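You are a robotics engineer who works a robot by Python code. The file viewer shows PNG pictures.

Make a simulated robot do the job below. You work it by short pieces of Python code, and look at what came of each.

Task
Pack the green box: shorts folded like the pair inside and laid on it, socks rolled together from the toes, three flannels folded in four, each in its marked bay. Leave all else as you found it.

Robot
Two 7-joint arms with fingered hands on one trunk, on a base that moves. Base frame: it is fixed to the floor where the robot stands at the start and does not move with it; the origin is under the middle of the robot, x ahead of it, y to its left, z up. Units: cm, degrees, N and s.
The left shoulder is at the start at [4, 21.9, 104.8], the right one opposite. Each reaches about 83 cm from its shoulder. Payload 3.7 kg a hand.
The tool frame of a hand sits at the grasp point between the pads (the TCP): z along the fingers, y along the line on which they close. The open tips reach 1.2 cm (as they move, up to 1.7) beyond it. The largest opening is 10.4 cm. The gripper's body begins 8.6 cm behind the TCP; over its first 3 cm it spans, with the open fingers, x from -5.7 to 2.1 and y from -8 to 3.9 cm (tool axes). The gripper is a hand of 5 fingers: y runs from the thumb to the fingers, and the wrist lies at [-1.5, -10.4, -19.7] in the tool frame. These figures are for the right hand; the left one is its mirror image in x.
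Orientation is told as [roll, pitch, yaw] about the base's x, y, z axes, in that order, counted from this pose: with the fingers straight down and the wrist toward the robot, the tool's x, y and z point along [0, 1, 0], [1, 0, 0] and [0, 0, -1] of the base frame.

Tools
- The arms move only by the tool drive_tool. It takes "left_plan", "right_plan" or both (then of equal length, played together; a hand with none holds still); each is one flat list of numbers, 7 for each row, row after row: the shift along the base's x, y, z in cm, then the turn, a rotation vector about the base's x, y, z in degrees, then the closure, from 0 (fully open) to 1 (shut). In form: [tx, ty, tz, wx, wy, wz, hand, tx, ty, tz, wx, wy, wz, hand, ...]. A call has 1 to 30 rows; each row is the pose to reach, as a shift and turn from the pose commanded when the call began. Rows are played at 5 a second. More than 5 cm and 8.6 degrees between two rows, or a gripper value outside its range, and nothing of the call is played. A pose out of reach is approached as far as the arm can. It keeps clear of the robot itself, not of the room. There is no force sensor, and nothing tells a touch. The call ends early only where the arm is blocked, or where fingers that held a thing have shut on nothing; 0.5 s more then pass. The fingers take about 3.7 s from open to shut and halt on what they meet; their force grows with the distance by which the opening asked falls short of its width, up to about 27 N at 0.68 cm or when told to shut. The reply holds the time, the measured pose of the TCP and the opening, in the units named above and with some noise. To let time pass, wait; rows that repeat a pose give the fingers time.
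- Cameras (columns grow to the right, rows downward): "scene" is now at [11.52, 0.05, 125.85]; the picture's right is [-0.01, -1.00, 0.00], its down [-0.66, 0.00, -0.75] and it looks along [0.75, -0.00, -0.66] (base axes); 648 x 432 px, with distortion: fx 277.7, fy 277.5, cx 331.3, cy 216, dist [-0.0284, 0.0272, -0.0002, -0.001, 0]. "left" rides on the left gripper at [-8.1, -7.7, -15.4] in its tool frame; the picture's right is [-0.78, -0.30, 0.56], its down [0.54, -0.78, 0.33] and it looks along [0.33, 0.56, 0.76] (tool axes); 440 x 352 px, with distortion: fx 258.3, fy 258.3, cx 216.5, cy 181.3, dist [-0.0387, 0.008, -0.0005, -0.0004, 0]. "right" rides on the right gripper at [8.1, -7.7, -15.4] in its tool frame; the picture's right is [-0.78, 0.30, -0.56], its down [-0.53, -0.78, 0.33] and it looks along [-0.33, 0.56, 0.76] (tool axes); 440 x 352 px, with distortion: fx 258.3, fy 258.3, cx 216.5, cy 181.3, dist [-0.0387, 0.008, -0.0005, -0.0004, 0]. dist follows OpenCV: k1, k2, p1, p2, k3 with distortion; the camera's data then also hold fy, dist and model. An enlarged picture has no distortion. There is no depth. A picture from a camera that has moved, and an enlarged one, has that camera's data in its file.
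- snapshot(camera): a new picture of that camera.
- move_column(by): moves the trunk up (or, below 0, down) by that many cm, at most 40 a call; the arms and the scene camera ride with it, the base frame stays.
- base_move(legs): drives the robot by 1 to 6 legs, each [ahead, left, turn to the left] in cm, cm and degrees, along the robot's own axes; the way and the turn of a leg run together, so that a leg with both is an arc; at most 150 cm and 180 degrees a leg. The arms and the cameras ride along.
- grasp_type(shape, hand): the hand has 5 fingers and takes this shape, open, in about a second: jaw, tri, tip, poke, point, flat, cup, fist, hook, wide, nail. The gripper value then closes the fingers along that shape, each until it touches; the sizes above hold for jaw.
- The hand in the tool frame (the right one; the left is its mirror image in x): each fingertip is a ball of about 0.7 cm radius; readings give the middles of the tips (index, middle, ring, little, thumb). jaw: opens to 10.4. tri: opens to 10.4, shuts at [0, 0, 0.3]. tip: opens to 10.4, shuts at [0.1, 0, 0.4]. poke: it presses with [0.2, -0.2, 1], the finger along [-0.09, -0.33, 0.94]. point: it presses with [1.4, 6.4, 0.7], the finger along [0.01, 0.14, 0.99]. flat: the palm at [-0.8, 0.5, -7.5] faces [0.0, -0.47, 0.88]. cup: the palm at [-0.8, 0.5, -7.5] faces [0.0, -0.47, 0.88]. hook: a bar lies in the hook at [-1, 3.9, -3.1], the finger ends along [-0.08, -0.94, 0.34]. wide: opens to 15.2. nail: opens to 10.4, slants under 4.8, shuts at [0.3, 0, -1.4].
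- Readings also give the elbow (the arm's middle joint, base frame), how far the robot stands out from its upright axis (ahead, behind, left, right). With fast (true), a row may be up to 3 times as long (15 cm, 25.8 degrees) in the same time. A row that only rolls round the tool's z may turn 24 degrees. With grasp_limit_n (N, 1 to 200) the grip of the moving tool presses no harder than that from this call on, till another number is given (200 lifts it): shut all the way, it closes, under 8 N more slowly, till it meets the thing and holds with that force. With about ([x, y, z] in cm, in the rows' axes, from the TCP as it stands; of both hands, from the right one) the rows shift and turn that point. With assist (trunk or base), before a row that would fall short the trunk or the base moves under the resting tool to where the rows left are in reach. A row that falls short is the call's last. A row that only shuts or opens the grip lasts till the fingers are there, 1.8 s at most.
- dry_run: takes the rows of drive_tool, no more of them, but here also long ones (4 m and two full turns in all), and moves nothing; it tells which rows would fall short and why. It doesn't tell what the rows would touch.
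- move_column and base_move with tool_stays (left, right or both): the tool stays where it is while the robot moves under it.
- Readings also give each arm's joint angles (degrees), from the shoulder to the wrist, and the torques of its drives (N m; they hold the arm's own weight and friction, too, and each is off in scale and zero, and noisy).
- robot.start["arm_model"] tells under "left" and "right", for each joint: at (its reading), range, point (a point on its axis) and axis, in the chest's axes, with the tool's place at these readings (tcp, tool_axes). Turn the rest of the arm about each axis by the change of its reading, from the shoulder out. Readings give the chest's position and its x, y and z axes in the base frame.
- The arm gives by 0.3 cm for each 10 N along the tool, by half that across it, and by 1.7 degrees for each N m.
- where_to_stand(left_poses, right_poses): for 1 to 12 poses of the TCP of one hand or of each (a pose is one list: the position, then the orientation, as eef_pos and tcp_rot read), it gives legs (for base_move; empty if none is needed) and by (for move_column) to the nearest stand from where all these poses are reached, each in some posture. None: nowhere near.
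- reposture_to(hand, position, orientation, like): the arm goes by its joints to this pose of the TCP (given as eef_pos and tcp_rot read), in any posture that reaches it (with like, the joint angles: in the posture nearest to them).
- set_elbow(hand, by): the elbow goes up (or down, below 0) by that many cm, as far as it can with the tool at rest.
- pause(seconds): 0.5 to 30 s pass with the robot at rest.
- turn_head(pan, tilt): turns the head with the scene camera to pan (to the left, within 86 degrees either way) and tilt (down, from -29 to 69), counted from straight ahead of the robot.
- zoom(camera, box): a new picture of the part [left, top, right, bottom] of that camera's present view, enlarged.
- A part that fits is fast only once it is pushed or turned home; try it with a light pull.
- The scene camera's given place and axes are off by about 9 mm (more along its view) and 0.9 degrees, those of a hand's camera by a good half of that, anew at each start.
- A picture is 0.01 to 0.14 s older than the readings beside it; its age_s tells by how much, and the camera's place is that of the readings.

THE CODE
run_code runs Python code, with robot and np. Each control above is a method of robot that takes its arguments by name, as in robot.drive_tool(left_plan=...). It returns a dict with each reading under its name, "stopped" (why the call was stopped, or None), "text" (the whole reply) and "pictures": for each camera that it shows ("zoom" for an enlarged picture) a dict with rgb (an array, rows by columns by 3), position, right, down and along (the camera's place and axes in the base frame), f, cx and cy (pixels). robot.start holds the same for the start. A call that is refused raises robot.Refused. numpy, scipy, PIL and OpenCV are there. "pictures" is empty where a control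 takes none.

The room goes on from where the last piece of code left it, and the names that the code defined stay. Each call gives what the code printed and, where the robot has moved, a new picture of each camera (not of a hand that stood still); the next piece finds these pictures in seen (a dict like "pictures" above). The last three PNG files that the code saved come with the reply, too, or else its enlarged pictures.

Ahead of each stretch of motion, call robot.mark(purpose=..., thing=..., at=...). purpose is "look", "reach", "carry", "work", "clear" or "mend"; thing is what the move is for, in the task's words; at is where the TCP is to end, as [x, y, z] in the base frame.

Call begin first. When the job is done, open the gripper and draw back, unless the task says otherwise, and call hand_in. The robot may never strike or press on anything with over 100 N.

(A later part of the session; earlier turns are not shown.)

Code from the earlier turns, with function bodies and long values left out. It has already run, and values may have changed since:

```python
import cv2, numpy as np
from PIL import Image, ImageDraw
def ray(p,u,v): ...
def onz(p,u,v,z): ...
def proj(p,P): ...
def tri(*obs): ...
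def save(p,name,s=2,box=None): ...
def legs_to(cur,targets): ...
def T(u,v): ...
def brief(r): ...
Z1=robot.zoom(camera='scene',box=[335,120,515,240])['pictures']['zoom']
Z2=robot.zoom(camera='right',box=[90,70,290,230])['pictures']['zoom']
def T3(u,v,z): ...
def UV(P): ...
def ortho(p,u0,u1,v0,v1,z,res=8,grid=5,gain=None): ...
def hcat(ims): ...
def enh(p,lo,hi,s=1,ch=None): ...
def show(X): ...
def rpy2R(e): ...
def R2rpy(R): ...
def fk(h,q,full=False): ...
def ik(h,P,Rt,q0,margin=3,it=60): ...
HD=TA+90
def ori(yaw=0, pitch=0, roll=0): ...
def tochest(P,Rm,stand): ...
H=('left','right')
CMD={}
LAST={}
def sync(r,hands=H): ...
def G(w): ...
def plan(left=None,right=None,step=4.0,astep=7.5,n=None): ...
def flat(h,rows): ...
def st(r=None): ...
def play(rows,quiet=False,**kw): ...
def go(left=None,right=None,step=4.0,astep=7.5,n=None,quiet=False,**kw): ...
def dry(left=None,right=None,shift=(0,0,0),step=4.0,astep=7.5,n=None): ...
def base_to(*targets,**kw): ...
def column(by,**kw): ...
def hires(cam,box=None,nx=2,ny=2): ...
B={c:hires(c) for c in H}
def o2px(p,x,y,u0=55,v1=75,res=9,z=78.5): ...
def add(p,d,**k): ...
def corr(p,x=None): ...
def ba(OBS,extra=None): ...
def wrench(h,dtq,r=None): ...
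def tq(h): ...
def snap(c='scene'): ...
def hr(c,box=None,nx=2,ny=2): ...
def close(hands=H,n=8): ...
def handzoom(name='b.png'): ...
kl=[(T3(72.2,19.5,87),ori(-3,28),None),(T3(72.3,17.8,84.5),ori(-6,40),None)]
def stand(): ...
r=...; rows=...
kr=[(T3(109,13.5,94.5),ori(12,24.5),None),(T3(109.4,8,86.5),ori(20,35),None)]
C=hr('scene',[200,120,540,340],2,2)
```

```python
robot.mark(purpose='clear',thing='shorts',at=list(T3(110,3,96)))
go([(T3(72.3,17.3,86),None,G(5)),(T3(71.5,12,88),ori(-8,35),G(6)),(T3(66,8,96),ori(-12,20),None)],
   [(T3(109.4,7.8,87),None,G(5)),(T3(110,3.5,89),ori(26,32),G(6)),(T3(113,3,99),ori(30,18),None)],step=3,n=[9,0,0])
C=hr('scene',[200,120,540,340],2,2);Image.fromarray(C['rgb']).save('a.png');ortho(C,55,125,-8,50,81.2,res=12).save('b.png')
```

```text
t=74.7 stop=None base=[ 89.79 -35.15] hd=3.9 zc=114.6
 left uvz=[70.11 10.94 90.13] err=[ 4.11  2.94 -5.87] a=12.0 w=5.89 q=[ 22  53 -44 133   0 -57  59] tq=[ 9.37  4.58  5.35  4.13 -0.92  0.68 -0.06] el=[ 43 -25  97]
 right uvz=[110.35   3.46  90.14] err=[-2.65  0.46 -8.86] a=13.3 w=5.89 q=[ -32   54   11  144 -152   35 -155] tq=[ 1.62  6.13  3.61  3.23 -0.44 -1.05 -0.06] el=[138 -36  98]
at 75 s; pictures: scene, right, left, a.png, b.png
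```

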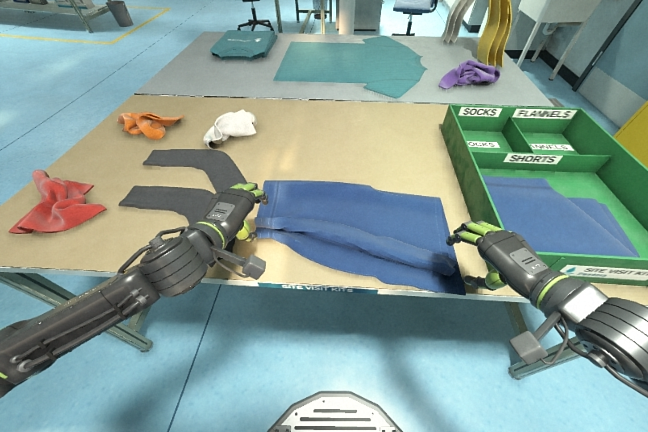

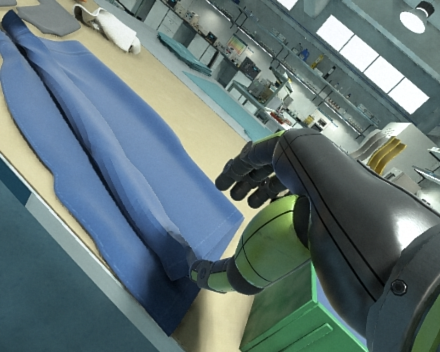

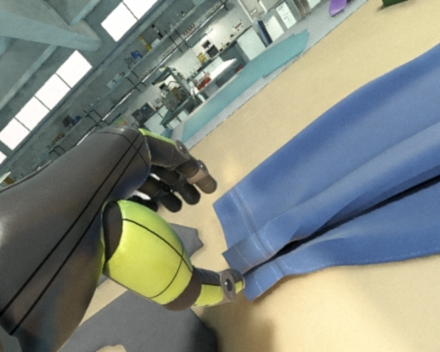

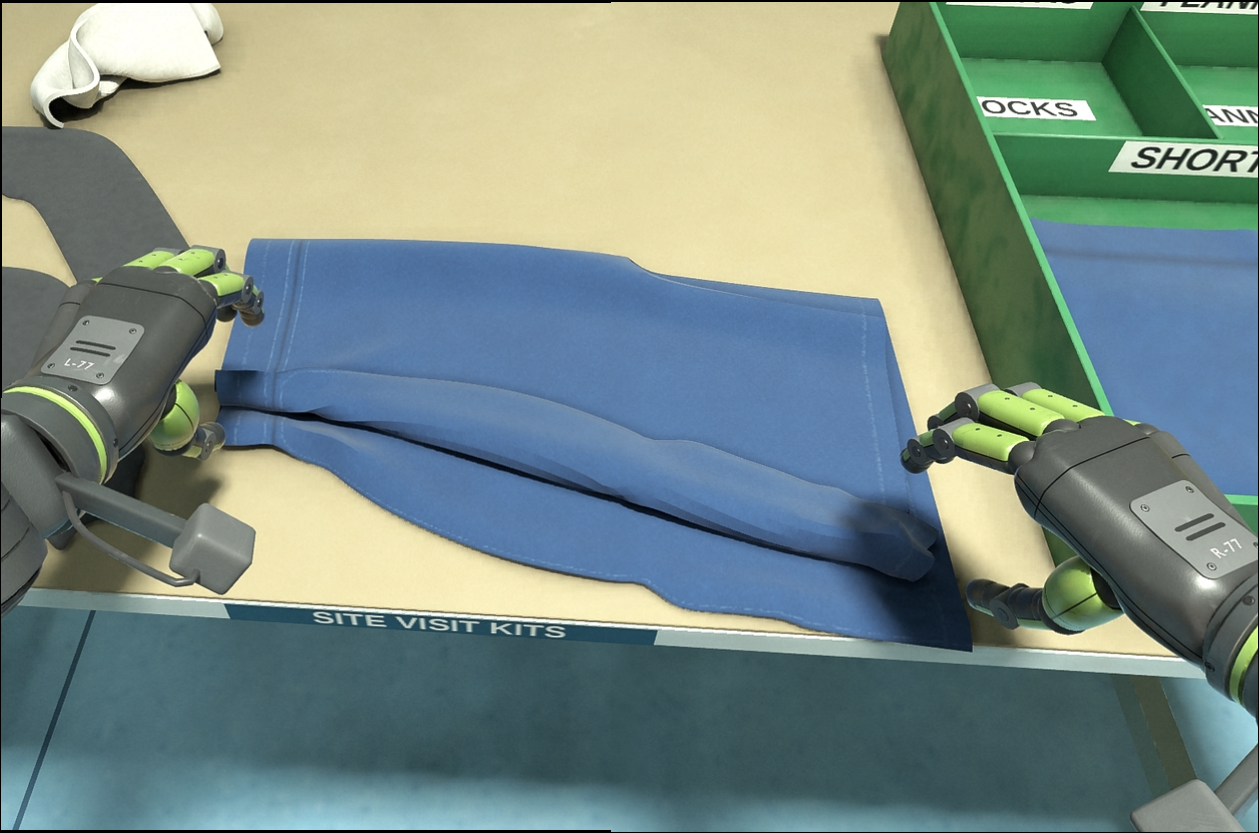

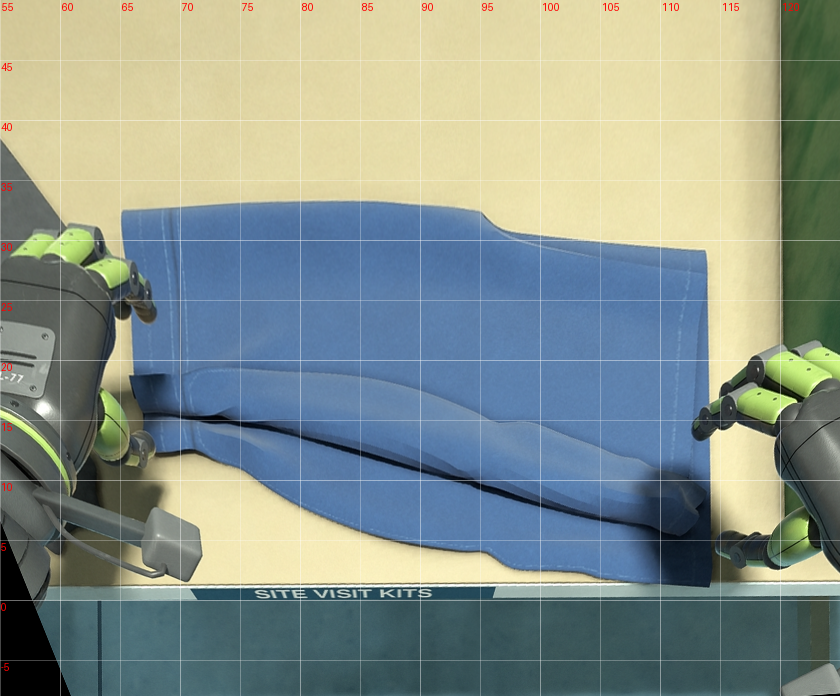

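```python
print(LAST['text'][:400])
sync(LAST)
def play(rows,quiet=False,check=True,**kw):
    hs=list(rows);N=len(rows[hs[0]]);nc=int(np.ceil(N/30));sz=int(np.ceil(N/nc))
    if check and not kw.get('assist'):
        idx=np.unique(np.round(np.linspace(0,N-1,min(N,30))).astype(int))
        t=robot.dry_run(**{h+'_plan':flat(h,[rows[h][i] for i in idx]) for h in hs})['text']
        if not t.startswith('every'): raise RuntimeError('DRY %d rows: '%N+t.split('fingertips')[0])
    for i in range(0,N,sz):
        r=robot.drive_tool(**{h+'_plan':flat(h,rows[h][i:i+sz]) for h in hs},**kw)
        LAST.update({k:v for k,v in r.items() if k!='pictures'})
        for h in hs:CMD[h]=list(rows[h][i:i+sz][-1])
        if kw.get('assist'): sync(r,[h for h in H if h not in hs])
        bad=[h for h in hs if np.linalg.norm(np.array(r[h+'_eef_pos'])-CMD[h][0])>1.6]
        if r['stopped'] or bad:
            print('STOPPED',r['stopped'],[x for x in r['text'].split('\n') if not x.startswith(('left_','right_','chest','head','robot','stands','trunk','time'))]);st();sync(r,hs)
            raise RuntimeError('stopped')
    if not quiet:st()
    return r
def repost(h,P,Rm,like):
    r=robot.reposture_to(hand=h,position=[float(x) for x in P],orientation=[float(x) for x in R2rpy(Rm)],like=[float(x) for x in like]);sync(r,[h]);CMD[h][0]=np.array(P);CMD[h][1]=Rm;return r
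robot.mark(purpose='mend',thing='shorts',at=list(T3(102,10,84)))
go([(T3(76,17,93),ori(-14,-12),G(8))],[(T3(111,11,101),ori(26,15),G(8))],step=3.5)
q,e=ik('right',*tochest(T3(102,13,100),ori(-12,-12),stand()),[60,40,-50,105,35,-85,50]);print(q,e)
repost('right',T3(102,13,100),ori(-12,-12),q);st()
```

```text
time: 74.7
left_eef_pos: [120.14, -4.15, 90.13]
left_tcp_rot: [0.1, -31.6, 73.2]
left_gripper_width: 5.89
left_shape: jaw
left_fingertips: [[-0.54, 3.68, 0.35], [1.02, 3.69, 0.4], [2.68, 3.67, -0.05], [4.15, 3.96, -1.18], [0.0, -3.77, 0.36]]
left_joint angles: [22.5, 53.4, -43.6, 132.7, 0.4, -56.7, 58.8]
left_joint torques: [9.37, 4.58, 5.35, 4.13, -0.92, 0.68, -0.06]
left_elbow: [88.0, -36.39, 96
t=76.5 stop=None base=[ 89.79 -35.16] hd=3.9 zc=114.7
 left uvz=[76.06 17.   93.05] err=[0.06 0.   0.05] a=0.2 w=8.07 q=[ 64  26 -52  95  52 -95  33] tq=[17.66  0.14  5.89  3.25 -0.45  0.38 -0.11] el=[ 53  -7 103]
 right uvz=[111.02  11.05 100.93] err=[ 0.02  0.05 -0.07] a=0.5 w=8.11 q=[  34   65  -18  131 -118   71 -153] tq=[ 9.86  7.06  4.79 -0.1  -0.65 -0.88 -0.01] el=[139 -18 104]
[  74.59   35.74  -57.44  110.36   58.75 -111.82   74.82] 0.008968409839225224
t=83.3 stop=None base=[ 89.79 -35.15] hd=3.9 zc=114.7
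 left uvz=[75.98 17.12 92.92] err=[-0.02  0.12 -0.08] a=0.1 w=8.07 q=[ 64  26 -52  95  51 -95  33] tq=[17.9  -0.12  5.87  2.97 -0.34  0.49 -0.06] el=[ 53  -7 103]
 right uvz=[102.04  13.06  99.92] err=[ 0.04  0.06 -0.08] a=0.0 w=8.11 q=[  78   37  -61  111   61 -109   76] tq=[17.18  1.47  5.27  0.25 -0.64  0.08  0.02] el=[128  -3 110]
at 83 s; pictures: scene, right, left
```

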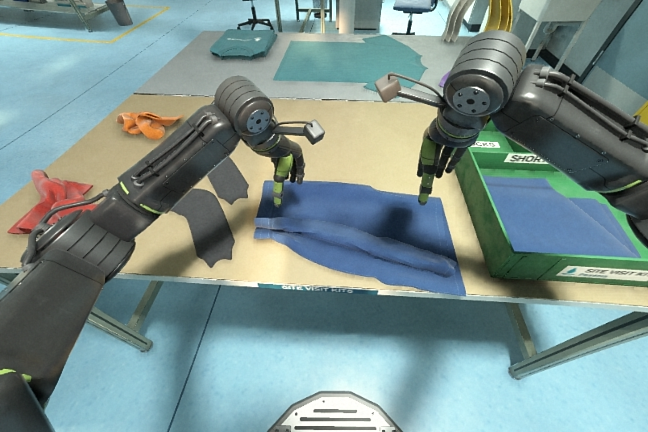

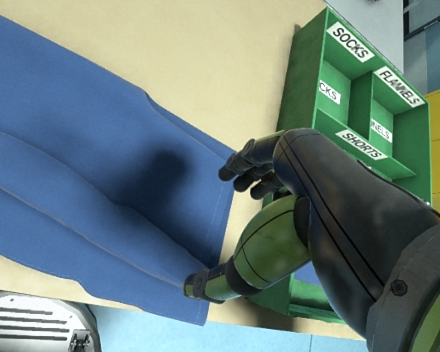

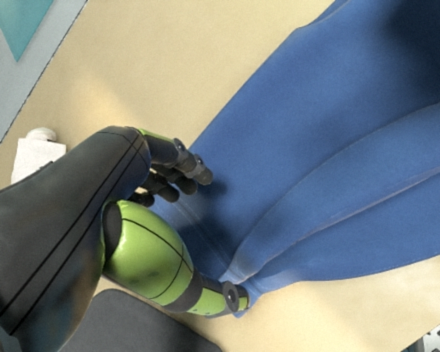

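```python
go([(T3(80.5,18,86),ori(-14,-12),None),(T3(80.3,17,84.0),None,None),(T3(77.5,3,84.0),None,None),(T3(76.5,1.5,90),ori(-14,-5),None)],
   [(T3(102.5,12,86),ori(-8,-10),None),(T3(102.3,11,83.6),None,None),(T3(100.8,-2.5,83.6),None,None),(T3(102,-3,90),ori(-3,0),None)],step=[4,2,1.8,3])
C=hr('scene',[200,120,540,340],2,2);Image.fromarray(C['rgb']).save('a.png');ortho(C,55,125,-8,50,81.2,res=12).save('b.png')
```

```text
Traceback (most recent call last):
  File "code35", line 2, in <module>
    go([(T3(80.5,18,86),ori(-14,-12),None),(T3(80.3,17,84.0),None,None),(T3(77.5,3,84.0),None,None),(T3(76.5,1.5,90),ori(-14,-5),None)],
    ~~^^^^^^^^^^^^^^^^^^^^^^^^^^^^^^^^^^^^^^^^^^^^^^^^^^^^^^^^^^^^^^^^^^^^^^^^^^^^^^^^^^^^^^^^^^^^^^^^^^^^^^^^^^^^^^^^^^^^^^^^^^^^^^^^^^
  File "code12", line 51, in go
    def go(left=None,right=None,step=4.0,astep=7.5,n=None,quiet=False,**kw): return play(plan(left,right,step,astep,n),quiet,**kw)
                                                                                    ~~~~^^^^^^^^^^^^^^^^^^^^^^^^^^^^^^^^^^^^^^^^^^
  File "code34", line 9, in play
    if not t.startswith('every'): raise RuntimeError('DRY %d rows: '%N+t.split('fingertips')[0])
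                                  ^^^^^^^^^^^^^^^^^^^^^^^^^^^^^^^^^^^^^^^^^^^^^^^^^^^^^^^^^^^^^^
RuntimeError: DRY 17 rows: right hand would fall short: row 16, 17 (row 16: joint 4 at its end (1 is at the shoulder); short by 2.3 cm and 4.0 degrees; the last pose is in reach with the trunk moved by -20.0 cm; with assist the robot looks for a place from which the rows are in reach)
left
at 83 s; pictures: scene
```

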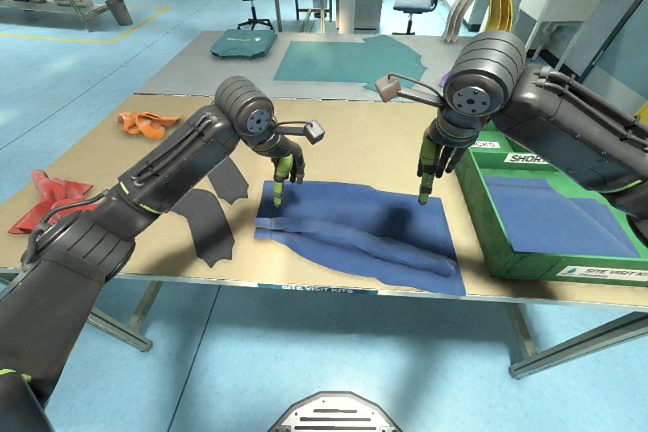

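```python
base_to((88,-42,0))
go([(T3(80.5,18,87),ori(-14,-12),None),(T3(80.3,17,84.0),None,None),(T3(77.5,3,84.0),None,None),(T3(76,2,90),ori(-14,-5),None)],
   [(T3(102.5,12,87),ori(-8,-10),None),(T3(102.3,11,83.6),None,None),(T3(100.8,-2.5,83.6),None,None),(T3(103,-2,90),ori(-3,-5),None)],step=[4,2,1.8,3])
C=hr('scene',[170,120,510,340],2,2);Image.fromarray(C['rgb']).save('a.png');ortho(C,55,125,-8,50,81.2,res=12).save('b.png')
```

```text
t=89.4 stop=None base=[ 88.18 -42.11] hd=0.1 zc=114.7
 left uvz=[76.05  1.86 90.1 ] err=[ 0.05 -0.14  0.1 ] a=0.1 w=8.11 q=[ 50  38 -51 123  42 -95  49] tq=[14.42  1.19  5.56  2.79 -0.54  0.35 -0.02] el=[ 48 -17  99]
 right uvz=[103.02  -2.    89.95] err=[ 0.02  0.   -0.05] a=0.3 w=8.11 q=[ 65  48 -72 132  46 -95  79] tq=[13.15  2.26  4.6   0.44 -0.86  0.11  0.01] el=[132 -17 106]
at 89 s; pictures: scene, right, left, a.png, b.png
```

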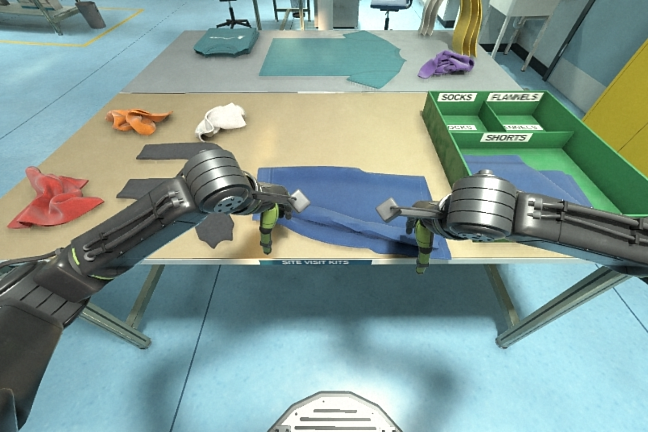

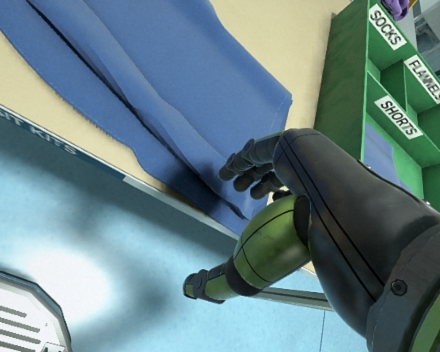

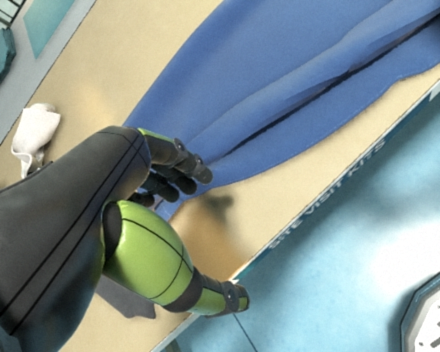

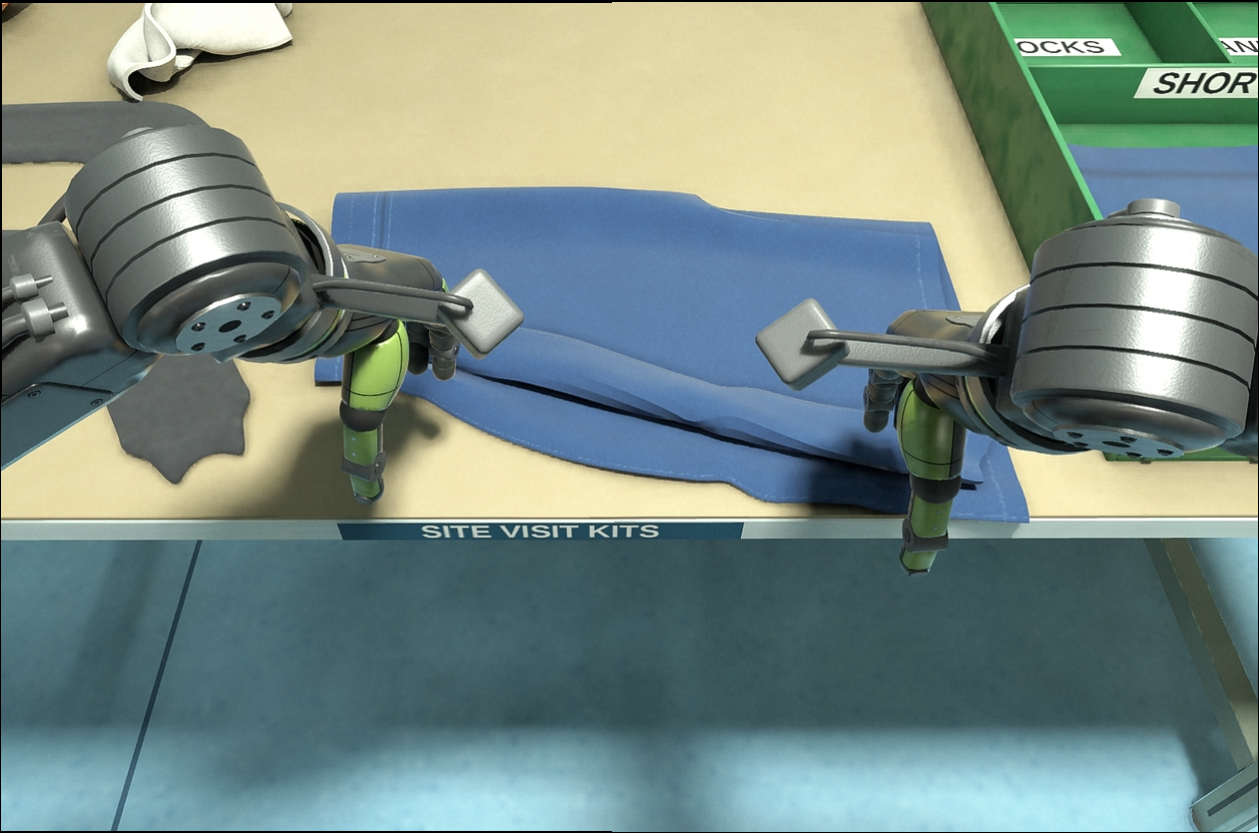

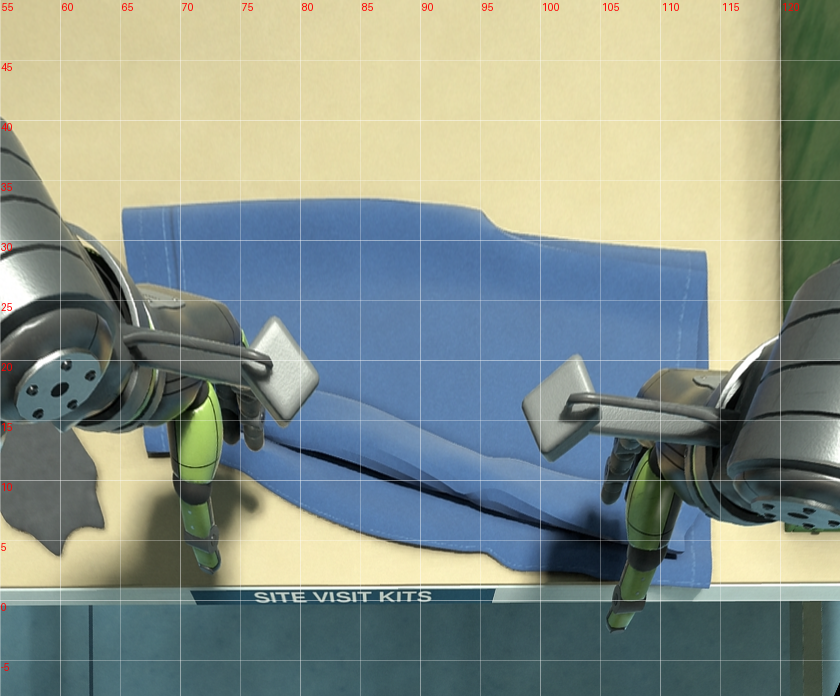

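```python
go([(T3(88,10,89),ori(-20,-12),None),(T3(90.3,13,86),None,None),(T3(90.3,13,83.3),None,None)],[(T3(114,0,94),ori(10,-3),None),None,None],step=[4,3,0.9])
```

```text
t=92.4 stop=None base=[ 88.18 -42.1 ] hd=0.1 zc=114.7
 left uvz=[90.43 12.85 83.35] err=[ 0.13 -0.15  0.05] a=0.3 w=8.11 q=[ 60   7 -62  74  40 -82  35] tq=[18.16 -2.59  5.21  4.17 -0.24  0.49 -0.06] el=[ 64 -10 100]
 right uvz=[114.01   0.02  93.96] err=[ 0.01  0.02 -0.04] a=0.2 w=8.11 q=[ 67  72 -65 129  62 -73  48] tq=[10.82  3.12  5.01 -0.06 -0.74  0.41  0.01] el=[140 -27 111]
at 92 s; pictures: scene, right, left
```

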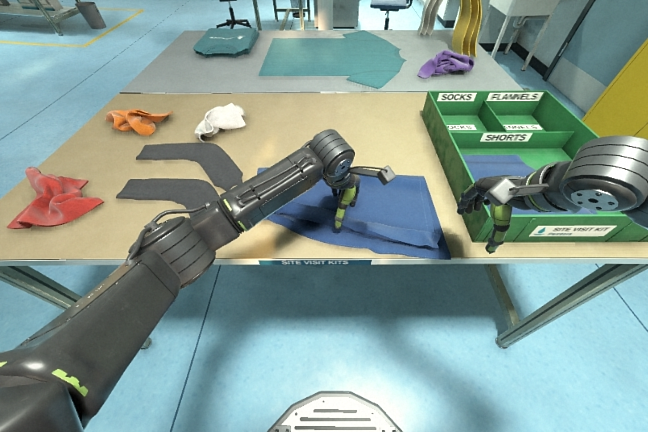

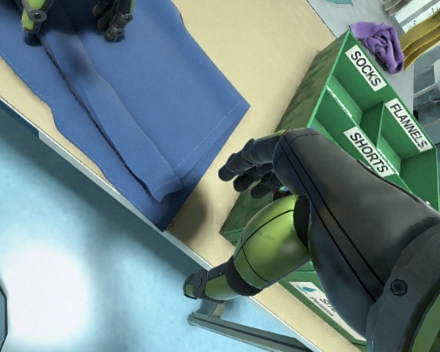

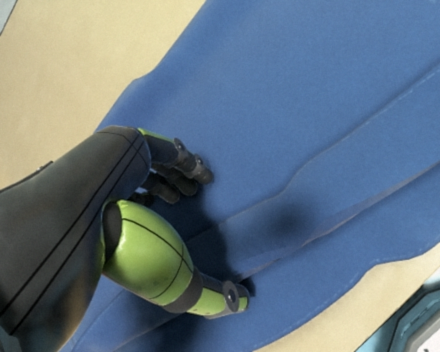

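```python
go([(T3(88.3,6,83.3),None,None),(T3(86.3,-1.3,83.1),None,None)],step=1.5)
C=hr('scene',[170,120,510,340],2,2);Image.fromarray(C['rgb']).save('a.png')
```

```text
t=95.2 stop=None base=[ 88.18 -42.11] hd=0.1 zc=114.7
 left uvz=[86.34 -1.51 83.14] err=[ 0.04 -0.21  0.04] a=0.4 w=8.11 q=[ 49  22 -64 114  36 -96  52] tq=[14.79 -1.53  5.63  3.59 -0.4   0.35 -0.09] el=[ 56 -15  96]
 right uvz=[114.01   0.02  93.96] err=[ 0.01  0.02 -0.04] a=0.2 w=8.11 q=[ 67  72 -65 129  62 -73  48] tq=[10.96  3.56  5.06 -0.16 -0.7   0.43 -0.03] el=[140 -27 111]
at 95 s; pictures: scene, left, a.png
```

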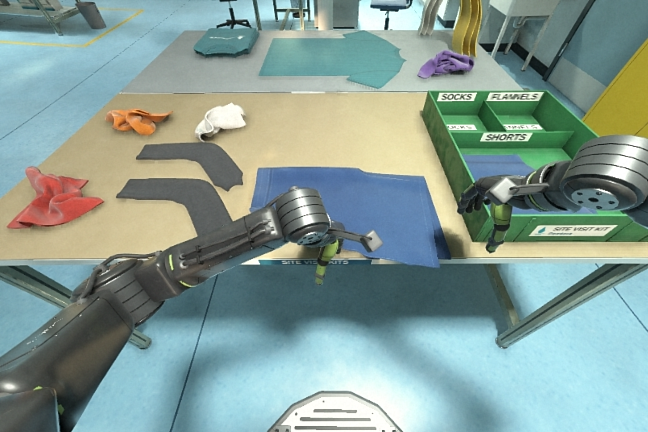

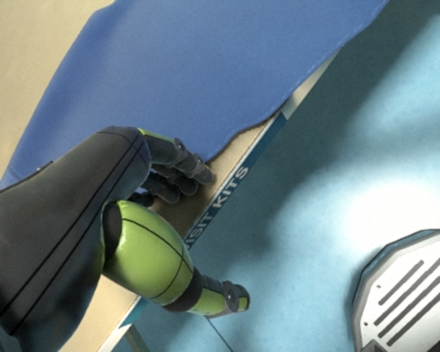

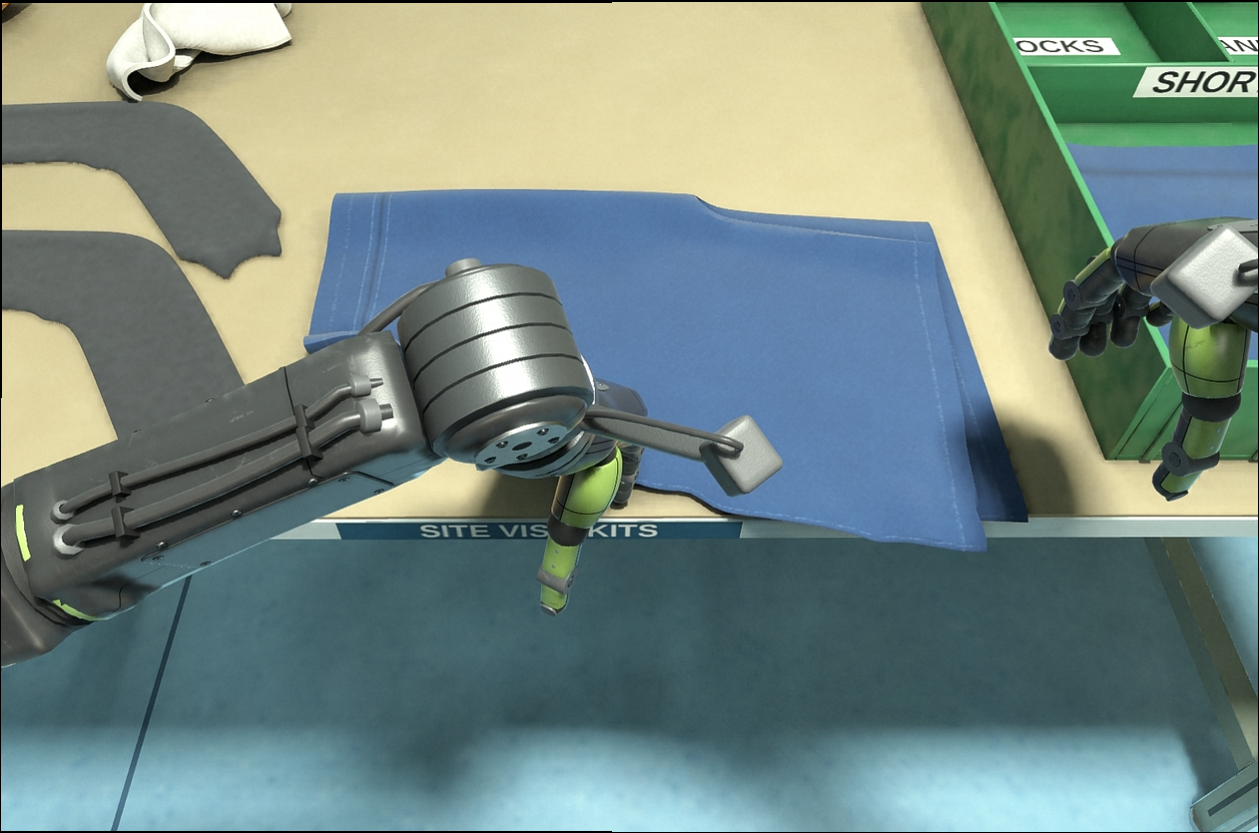

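```python
go([(T3(84,-1,89),None,None),(T3(66,4,93),ori(-20,-8),None)],step=4)
C=hr('scene',[200,130,480,300],2,2);ortho(C,55,125,-8,50,81.2,res=12).save('b.png')
Cl=hr('left',[170,0,440,250],2,1);Image.fromarray(Cl['rgb']).save('a.png')
```

```text
t=97.0 stop=None base=[ 88.18 -42.11] hd=0.1 zc=114.7
 left uvz=[65.95  3.87 93.09] err=[-0.05 -0.13  0.09] a=0.2 w=8.11 q=[ 50  51 -40 116  60 -89  28] tq=[13.78  3.14  5.99  1.93 -0.33  0.48 -0.06] el=[ 42 -21 103]
 right uvz=[113.92  -0.01  93.99] err=[-0.08 -0.01 -0.01] a=0.3 w=8.11 q=[ 67  72 -65 129  62 -73  48] tq=[11.41  3.4   5.09 -0.33 -0.69  0.32 -0.09] el=[140 -27 111]
at 97 s; pictures: scene, left, b.png, a.png
```

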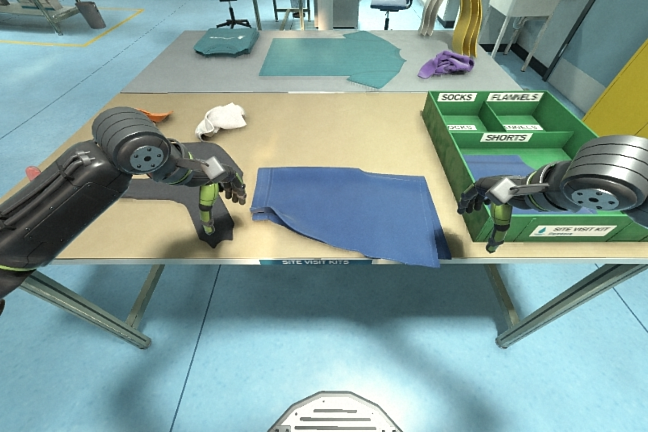

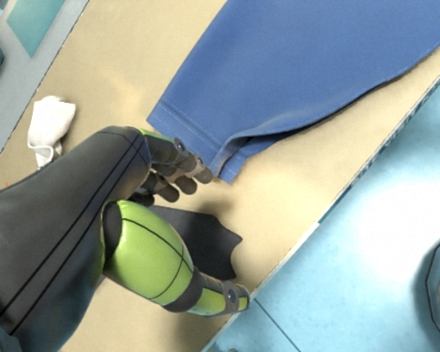

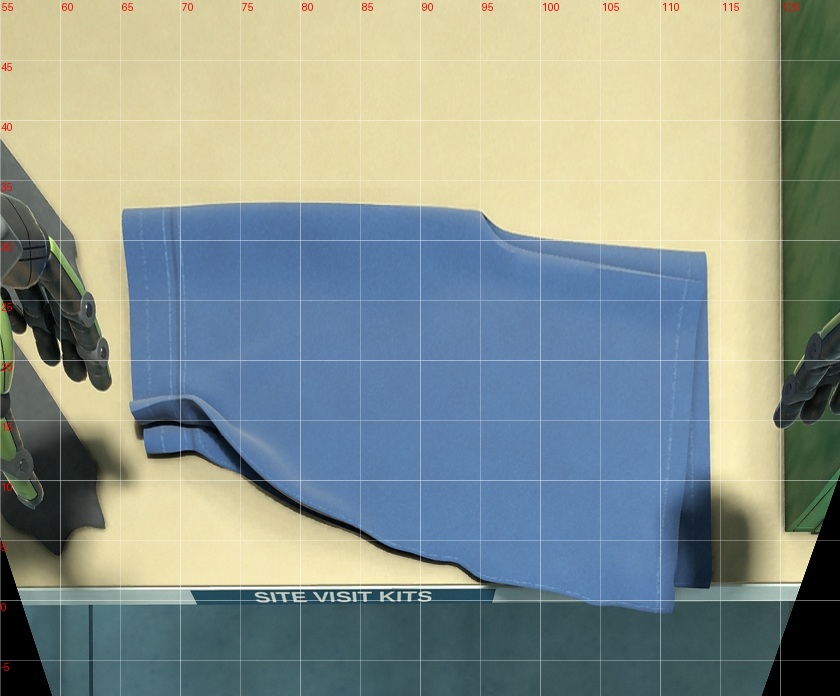

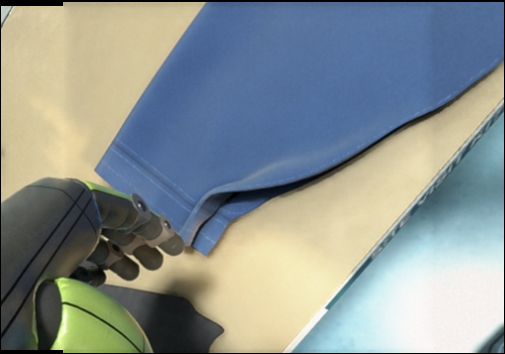

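```python
go([(T3(70.6,14,88),ori(-5,-12),None),(T3(70.6,15,83.5),None,None),(T3(70.8,6,83.3),None,None),(T3(68,5,91),ori(-15,-6),None)],step=[4,2.3,1.5,4])
C=hr('scene',[200,130,480,300],2,2);ortho(C,55,125,-8,50,81.2,res=12).save('a.png')
Z1['cam']='scene';Z2['cam']='right';B['scene']['cam']='scene'
hcat([ortho(corr(Z1),120,165,0,45,83.7,res=10,gain=(30,190)),ortho(corr(Z2),120,165,0,45,83.7,res=10,gain=(10,160)),ortho(corr(B['scene']),120,165,0,45,83.7,res=10,gain=(30,190))]).save('b.png')
```

```text
t=100.9 stop=None base=[ 88.18 -42.11] hd=0.1 zc=114.7
 left uvz=[68.01  4.88 91.1 ] err=[ 0.01 -0.12  0.1 ] a=0.2 w=8.11 q=[ 49  49 -44 117  52 -87  36] tq=[13.53  2.71  5.84  2.29 -0.42  0.43 -0.05] el=[ 43 -21 101]
 right uvz=[113.94   0.08  93.97] err=[-0.06  0.08 -0.03] a=0.2 w=8.11 q=[ 67  72 -65 129  62 -73  48] tq=[11.06  3.15  4.96 -0.36 -0.65  0.39 -0.03] el=[140 -27 111]
at 101 s; pictures: scene, left, a.png, b.png
```

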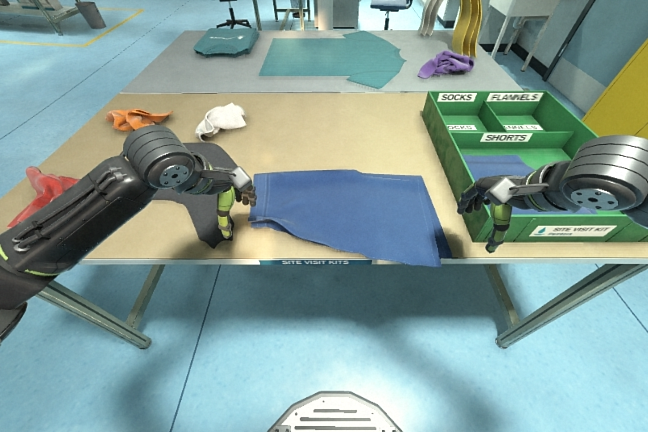

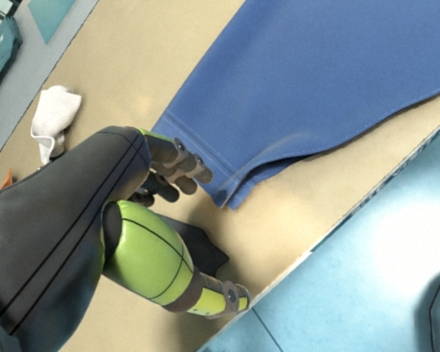

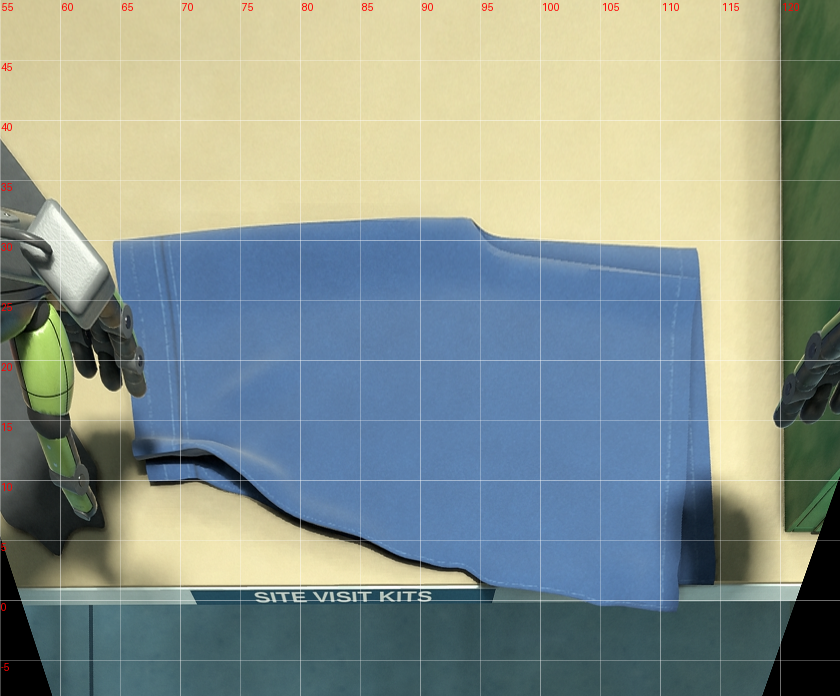

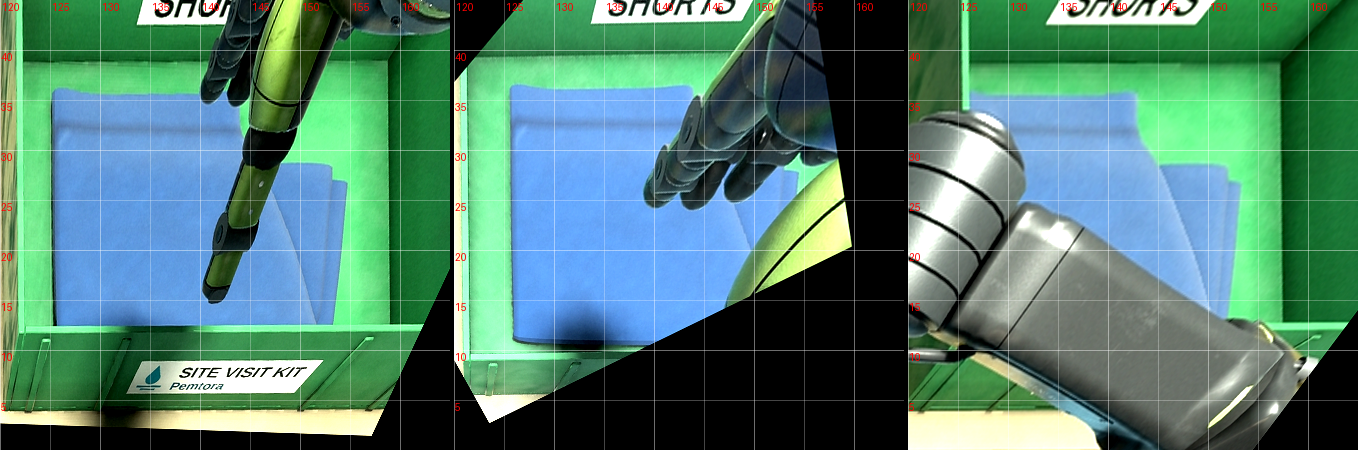

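```python
pg=np.array([91.5,17.0])
k1=[(T3(100,12,95),ori(55,0),G(8)),(T3(*pg,86),ori(93,1),None),(T3(*pg,81.6),None,None)]
k2=[(T3(*pg,100),ori(93,5),None),(T3(97,19,118),ori(80,20),None),(T3(120,28,118),ori(40,20),None),(T3(140,36,114),ori(0,20),None),(T3(140,34,108),ori(0,20),None),(T3(140,24,98),ori(0,30),None),(T3(140,14,88),ori(0,40),None)]
for sh in ((12,6,0),(12,8,4),(16,9,0)):
    dry(None,k1+k2,shift=sh)
```

```text
48 rows: every row is in reach
right fingertips at the last pose, as now bent (base frame): [[177.0, -10.9, 90.7], [178.7, -11.1, 90.7], [180.4, -11.6, 91.0], [181.6, -12.8, 92.0], [176.7, -18.2, 84.7]]
48 rows: every row is in reach
right fingertips at the last pose, as now bent (base frame): [[176.8, -12.9, 86.7], [178.5, -13.1, 86.7], [180.1, -13.6, 87.0], [181.4, -14.7, 88.0], [176.4, -20.2, 80.7]]
48 rows: every row is in reach
right fingertips at the last pose, as now bent (base frame): [[172.7, -13.3, 90.7], [174.4, -13.5, 90.7], [176.0, -14.0, 91.0], [177.3, -15.2, 92.0], [172.3, -20.7, 84.7]]
at 101 s; pictures: scene
```

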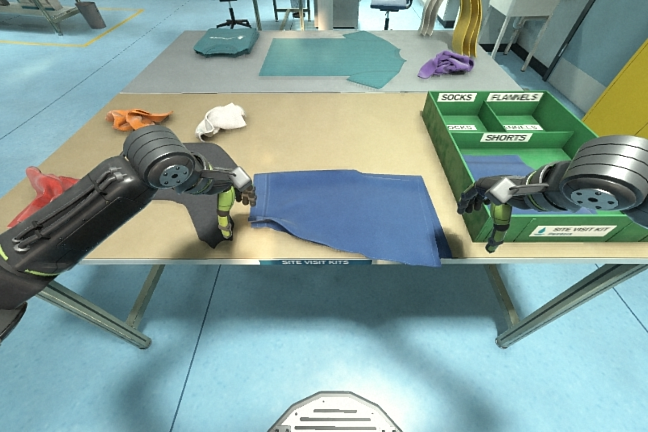

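```python
robot.mark(purpose='reach',thing='shorts',at=list(T3(*pg,82)))
base_to((101,-35,0))
go([(T3(68,6,97),ori(-15,0),None),None,None],[(T3(106,12,95),ori(50,0),G(8)),(T3(*pg,85),ori(93,1),None),(T3(*pg,81.6),None,None)],step=[4.5,4.5,0.9],astep=8.3)
def zoomh(h,box=None):
    box=box or ([110,120,330,330] if h=='left' else [110,120,330,330])
    return Image.fromarray(robot.zoom(camera=h,box=box)['pictures']['zoom']['rgb'])
```

```text
t=106.7 stop=None base=[100.44 -35.34] hd=-0.3 zc=114.8
 left uvz=[67.88  6.1  96.94] err=[-0.12  0.1  -0.06] a=0.2 w=8.11 q=[ 34  86 -27 127  75 -64  27] tq=[ 8.75  7.5   6.64  0.03 -0.39  0.58  0.01] el=[ 47 -28 113]
 right uvz=[91.37 17.05 81.78] err=[-0.13  0.05  0.18] a=0.2 w=8.11 q=[ 66   4 -71  56  90 -64 -52] tq=[19.22 -1.32  3.6   1.65  0.3   0.26 -0.02] el=[123  -2 102]
at 107 s; pictures: scene, right, left
```

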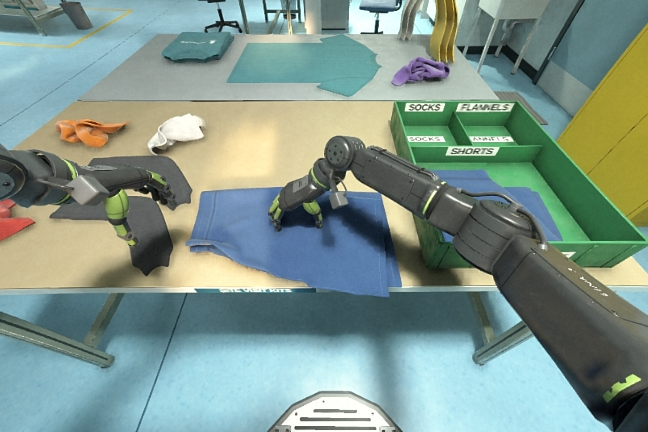

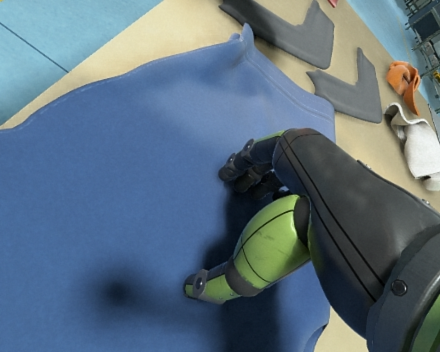

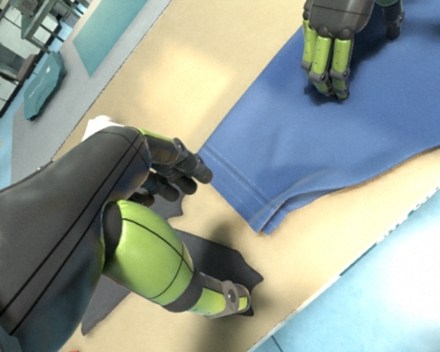

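```python
robot.mark(purpose='work',thing='shorts',at=list(T3(*pg,95)))
go(None,[(T3(*pg,81.25),None,None)])
ok=close(['right'],14);print(ok,LAST['right_fingertips'])
C=hr('scene',[170,140,420,306],2,2);Image.fromarray(C['rgb']).save('a.png')
```

```text
t=107.4 stop=None base=[100.44 -35.34] hd=-0.3 zc=114.8
 left uvz=[67.86  6.06 96.97] err=[-0.14  0.06 -0.03] a=0.2 w=8.11 q=[ 34  86 -27 126  75 -64  27] tq=[ 8.87  7.21  6.39 -0.15 -0.39  0.61 -0.06] el=[ 47 -28 113]
 right uvz=[91.29 17.05 81.69] err=[-0.21  0.05  0.44] a=0.2 w=8.07 q=[ 66   3 -71  55  90 -64 -52] tq=[16.6  -0.95  2.08  0.78 -0.12  0.08 -0.1 ] el=[123  -2 103]
t=113.4 stop=None base=[100.44 -35.34] hd=-0.2 zc=114.8
 left uvz=[67.86  6.09 96.96] err=[-0.14  0.09 -0.04] a=0.2 w=8.11 q=[ 34  86 -27 126  75 -64  27] tq=[ 8.32  8.16  6.7   0.27 -0.36  0.69 -0.03] el=[ 47 -28 113]
 right uvz=[91.17 17.07 81.68] err=[-0.33  0.07  0.43] a=0.5 w=1.48 q=[ 66   3 -71  55  90 -64 -52] tq=[16.14  0.16  1.9   0.48 -0.35 -0.2  -0.03] el=[123  -2 102]
True [[0.8, 1.47, 0.39], [-1.09, 1.62, 0.26], [-2.76, 1.45, 0.02], [-4.22, 1.21, -1.18], [0.22, -0.26, -0.12]]
at 113 s; pictures: scene, right, a.png
```

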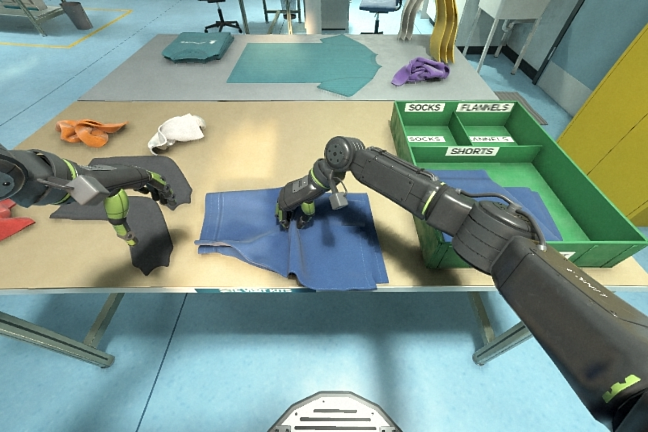

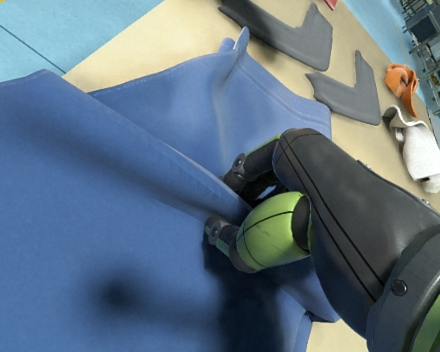

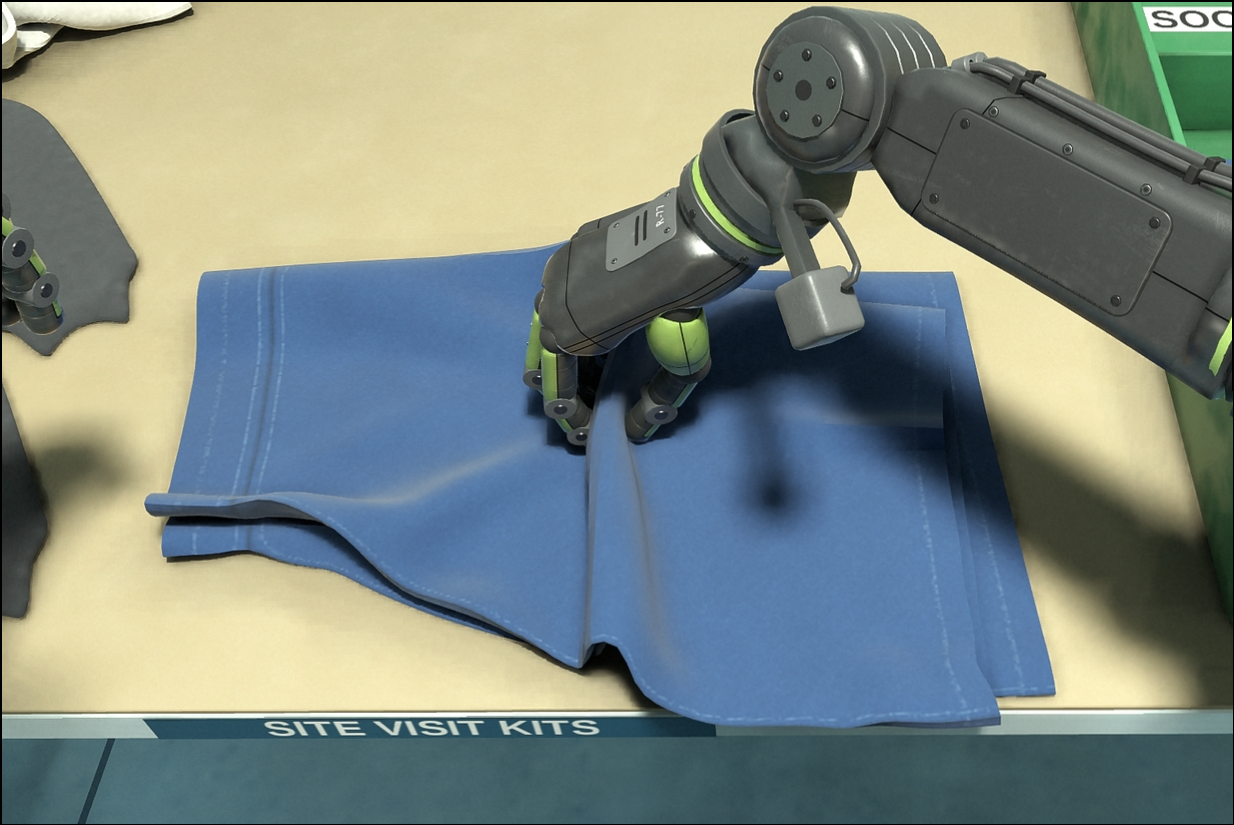

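```python
go(None,[(T3(*pg,92),None,None)],step=2)
C=hr('scene',[170,100,420,306],2,2);Image.fromarray(C['rgb']).save('a.png')
if LAST['right_gripper_width']>1.0:
    go(None,[(T3(*pg,102),ori(93,3),None),(T3(93,17,111),ori(93,10),None)],step=3)
    C=hr('scene',[150,0,450,300],2,2);Image.fromarray(C['rgb']).save('b.png')
```

```text
t=115.7 stop=None base=[100.44 -35.34] hd=-0.2 zc=114.7
 left uvz=[67.86  6.12 96.95] err=[-0.14  0.12 -0.05] a=0.2 w=8.11 q=[ 34  86 -27 127  75 -64  27] tq=[ 8.44  7.75  6.14  0.16 -0.35  0.7  -0.05] el=[ 47 -28 113]
 right uvz=[91.54 17.03 91.99] err=[ 0.04  0.03 -0.01] a=0.2 w=1.01 q=[ 75   6 -68  63  93 -71 -43] tq=[21.53 -0.22  5.47  1.96  0.76  0.57 -0.03] el=[124   0 107]
t=117.8 stop=None base=[100.44 -35.34] hd=-0.2 zc=114.5
 left uvz=[67.87  6.1  96.93] err=[-0.13  0.1  -0.07] a=0.2 w=8.11 q=[ 34  86 -27 127  75 -64  27] tq=[ 8.88  7.18  6.77 -0.28 -0.24  0.65 -0.1 ] el=[ 47 -28 113]
 right uvz=[ 93.11  17.05 111.08] err=[0.11 0.05 0.08] a=0.3 w=0.94 q=[ 90   8 -59  61 105 -81 -39] tq=[23.58  0.05  5.54  0.51  0.97  0.8  -0.06] el=[125   0 116]
at 119 s; pictures: scene, right, a.png, b.png
```

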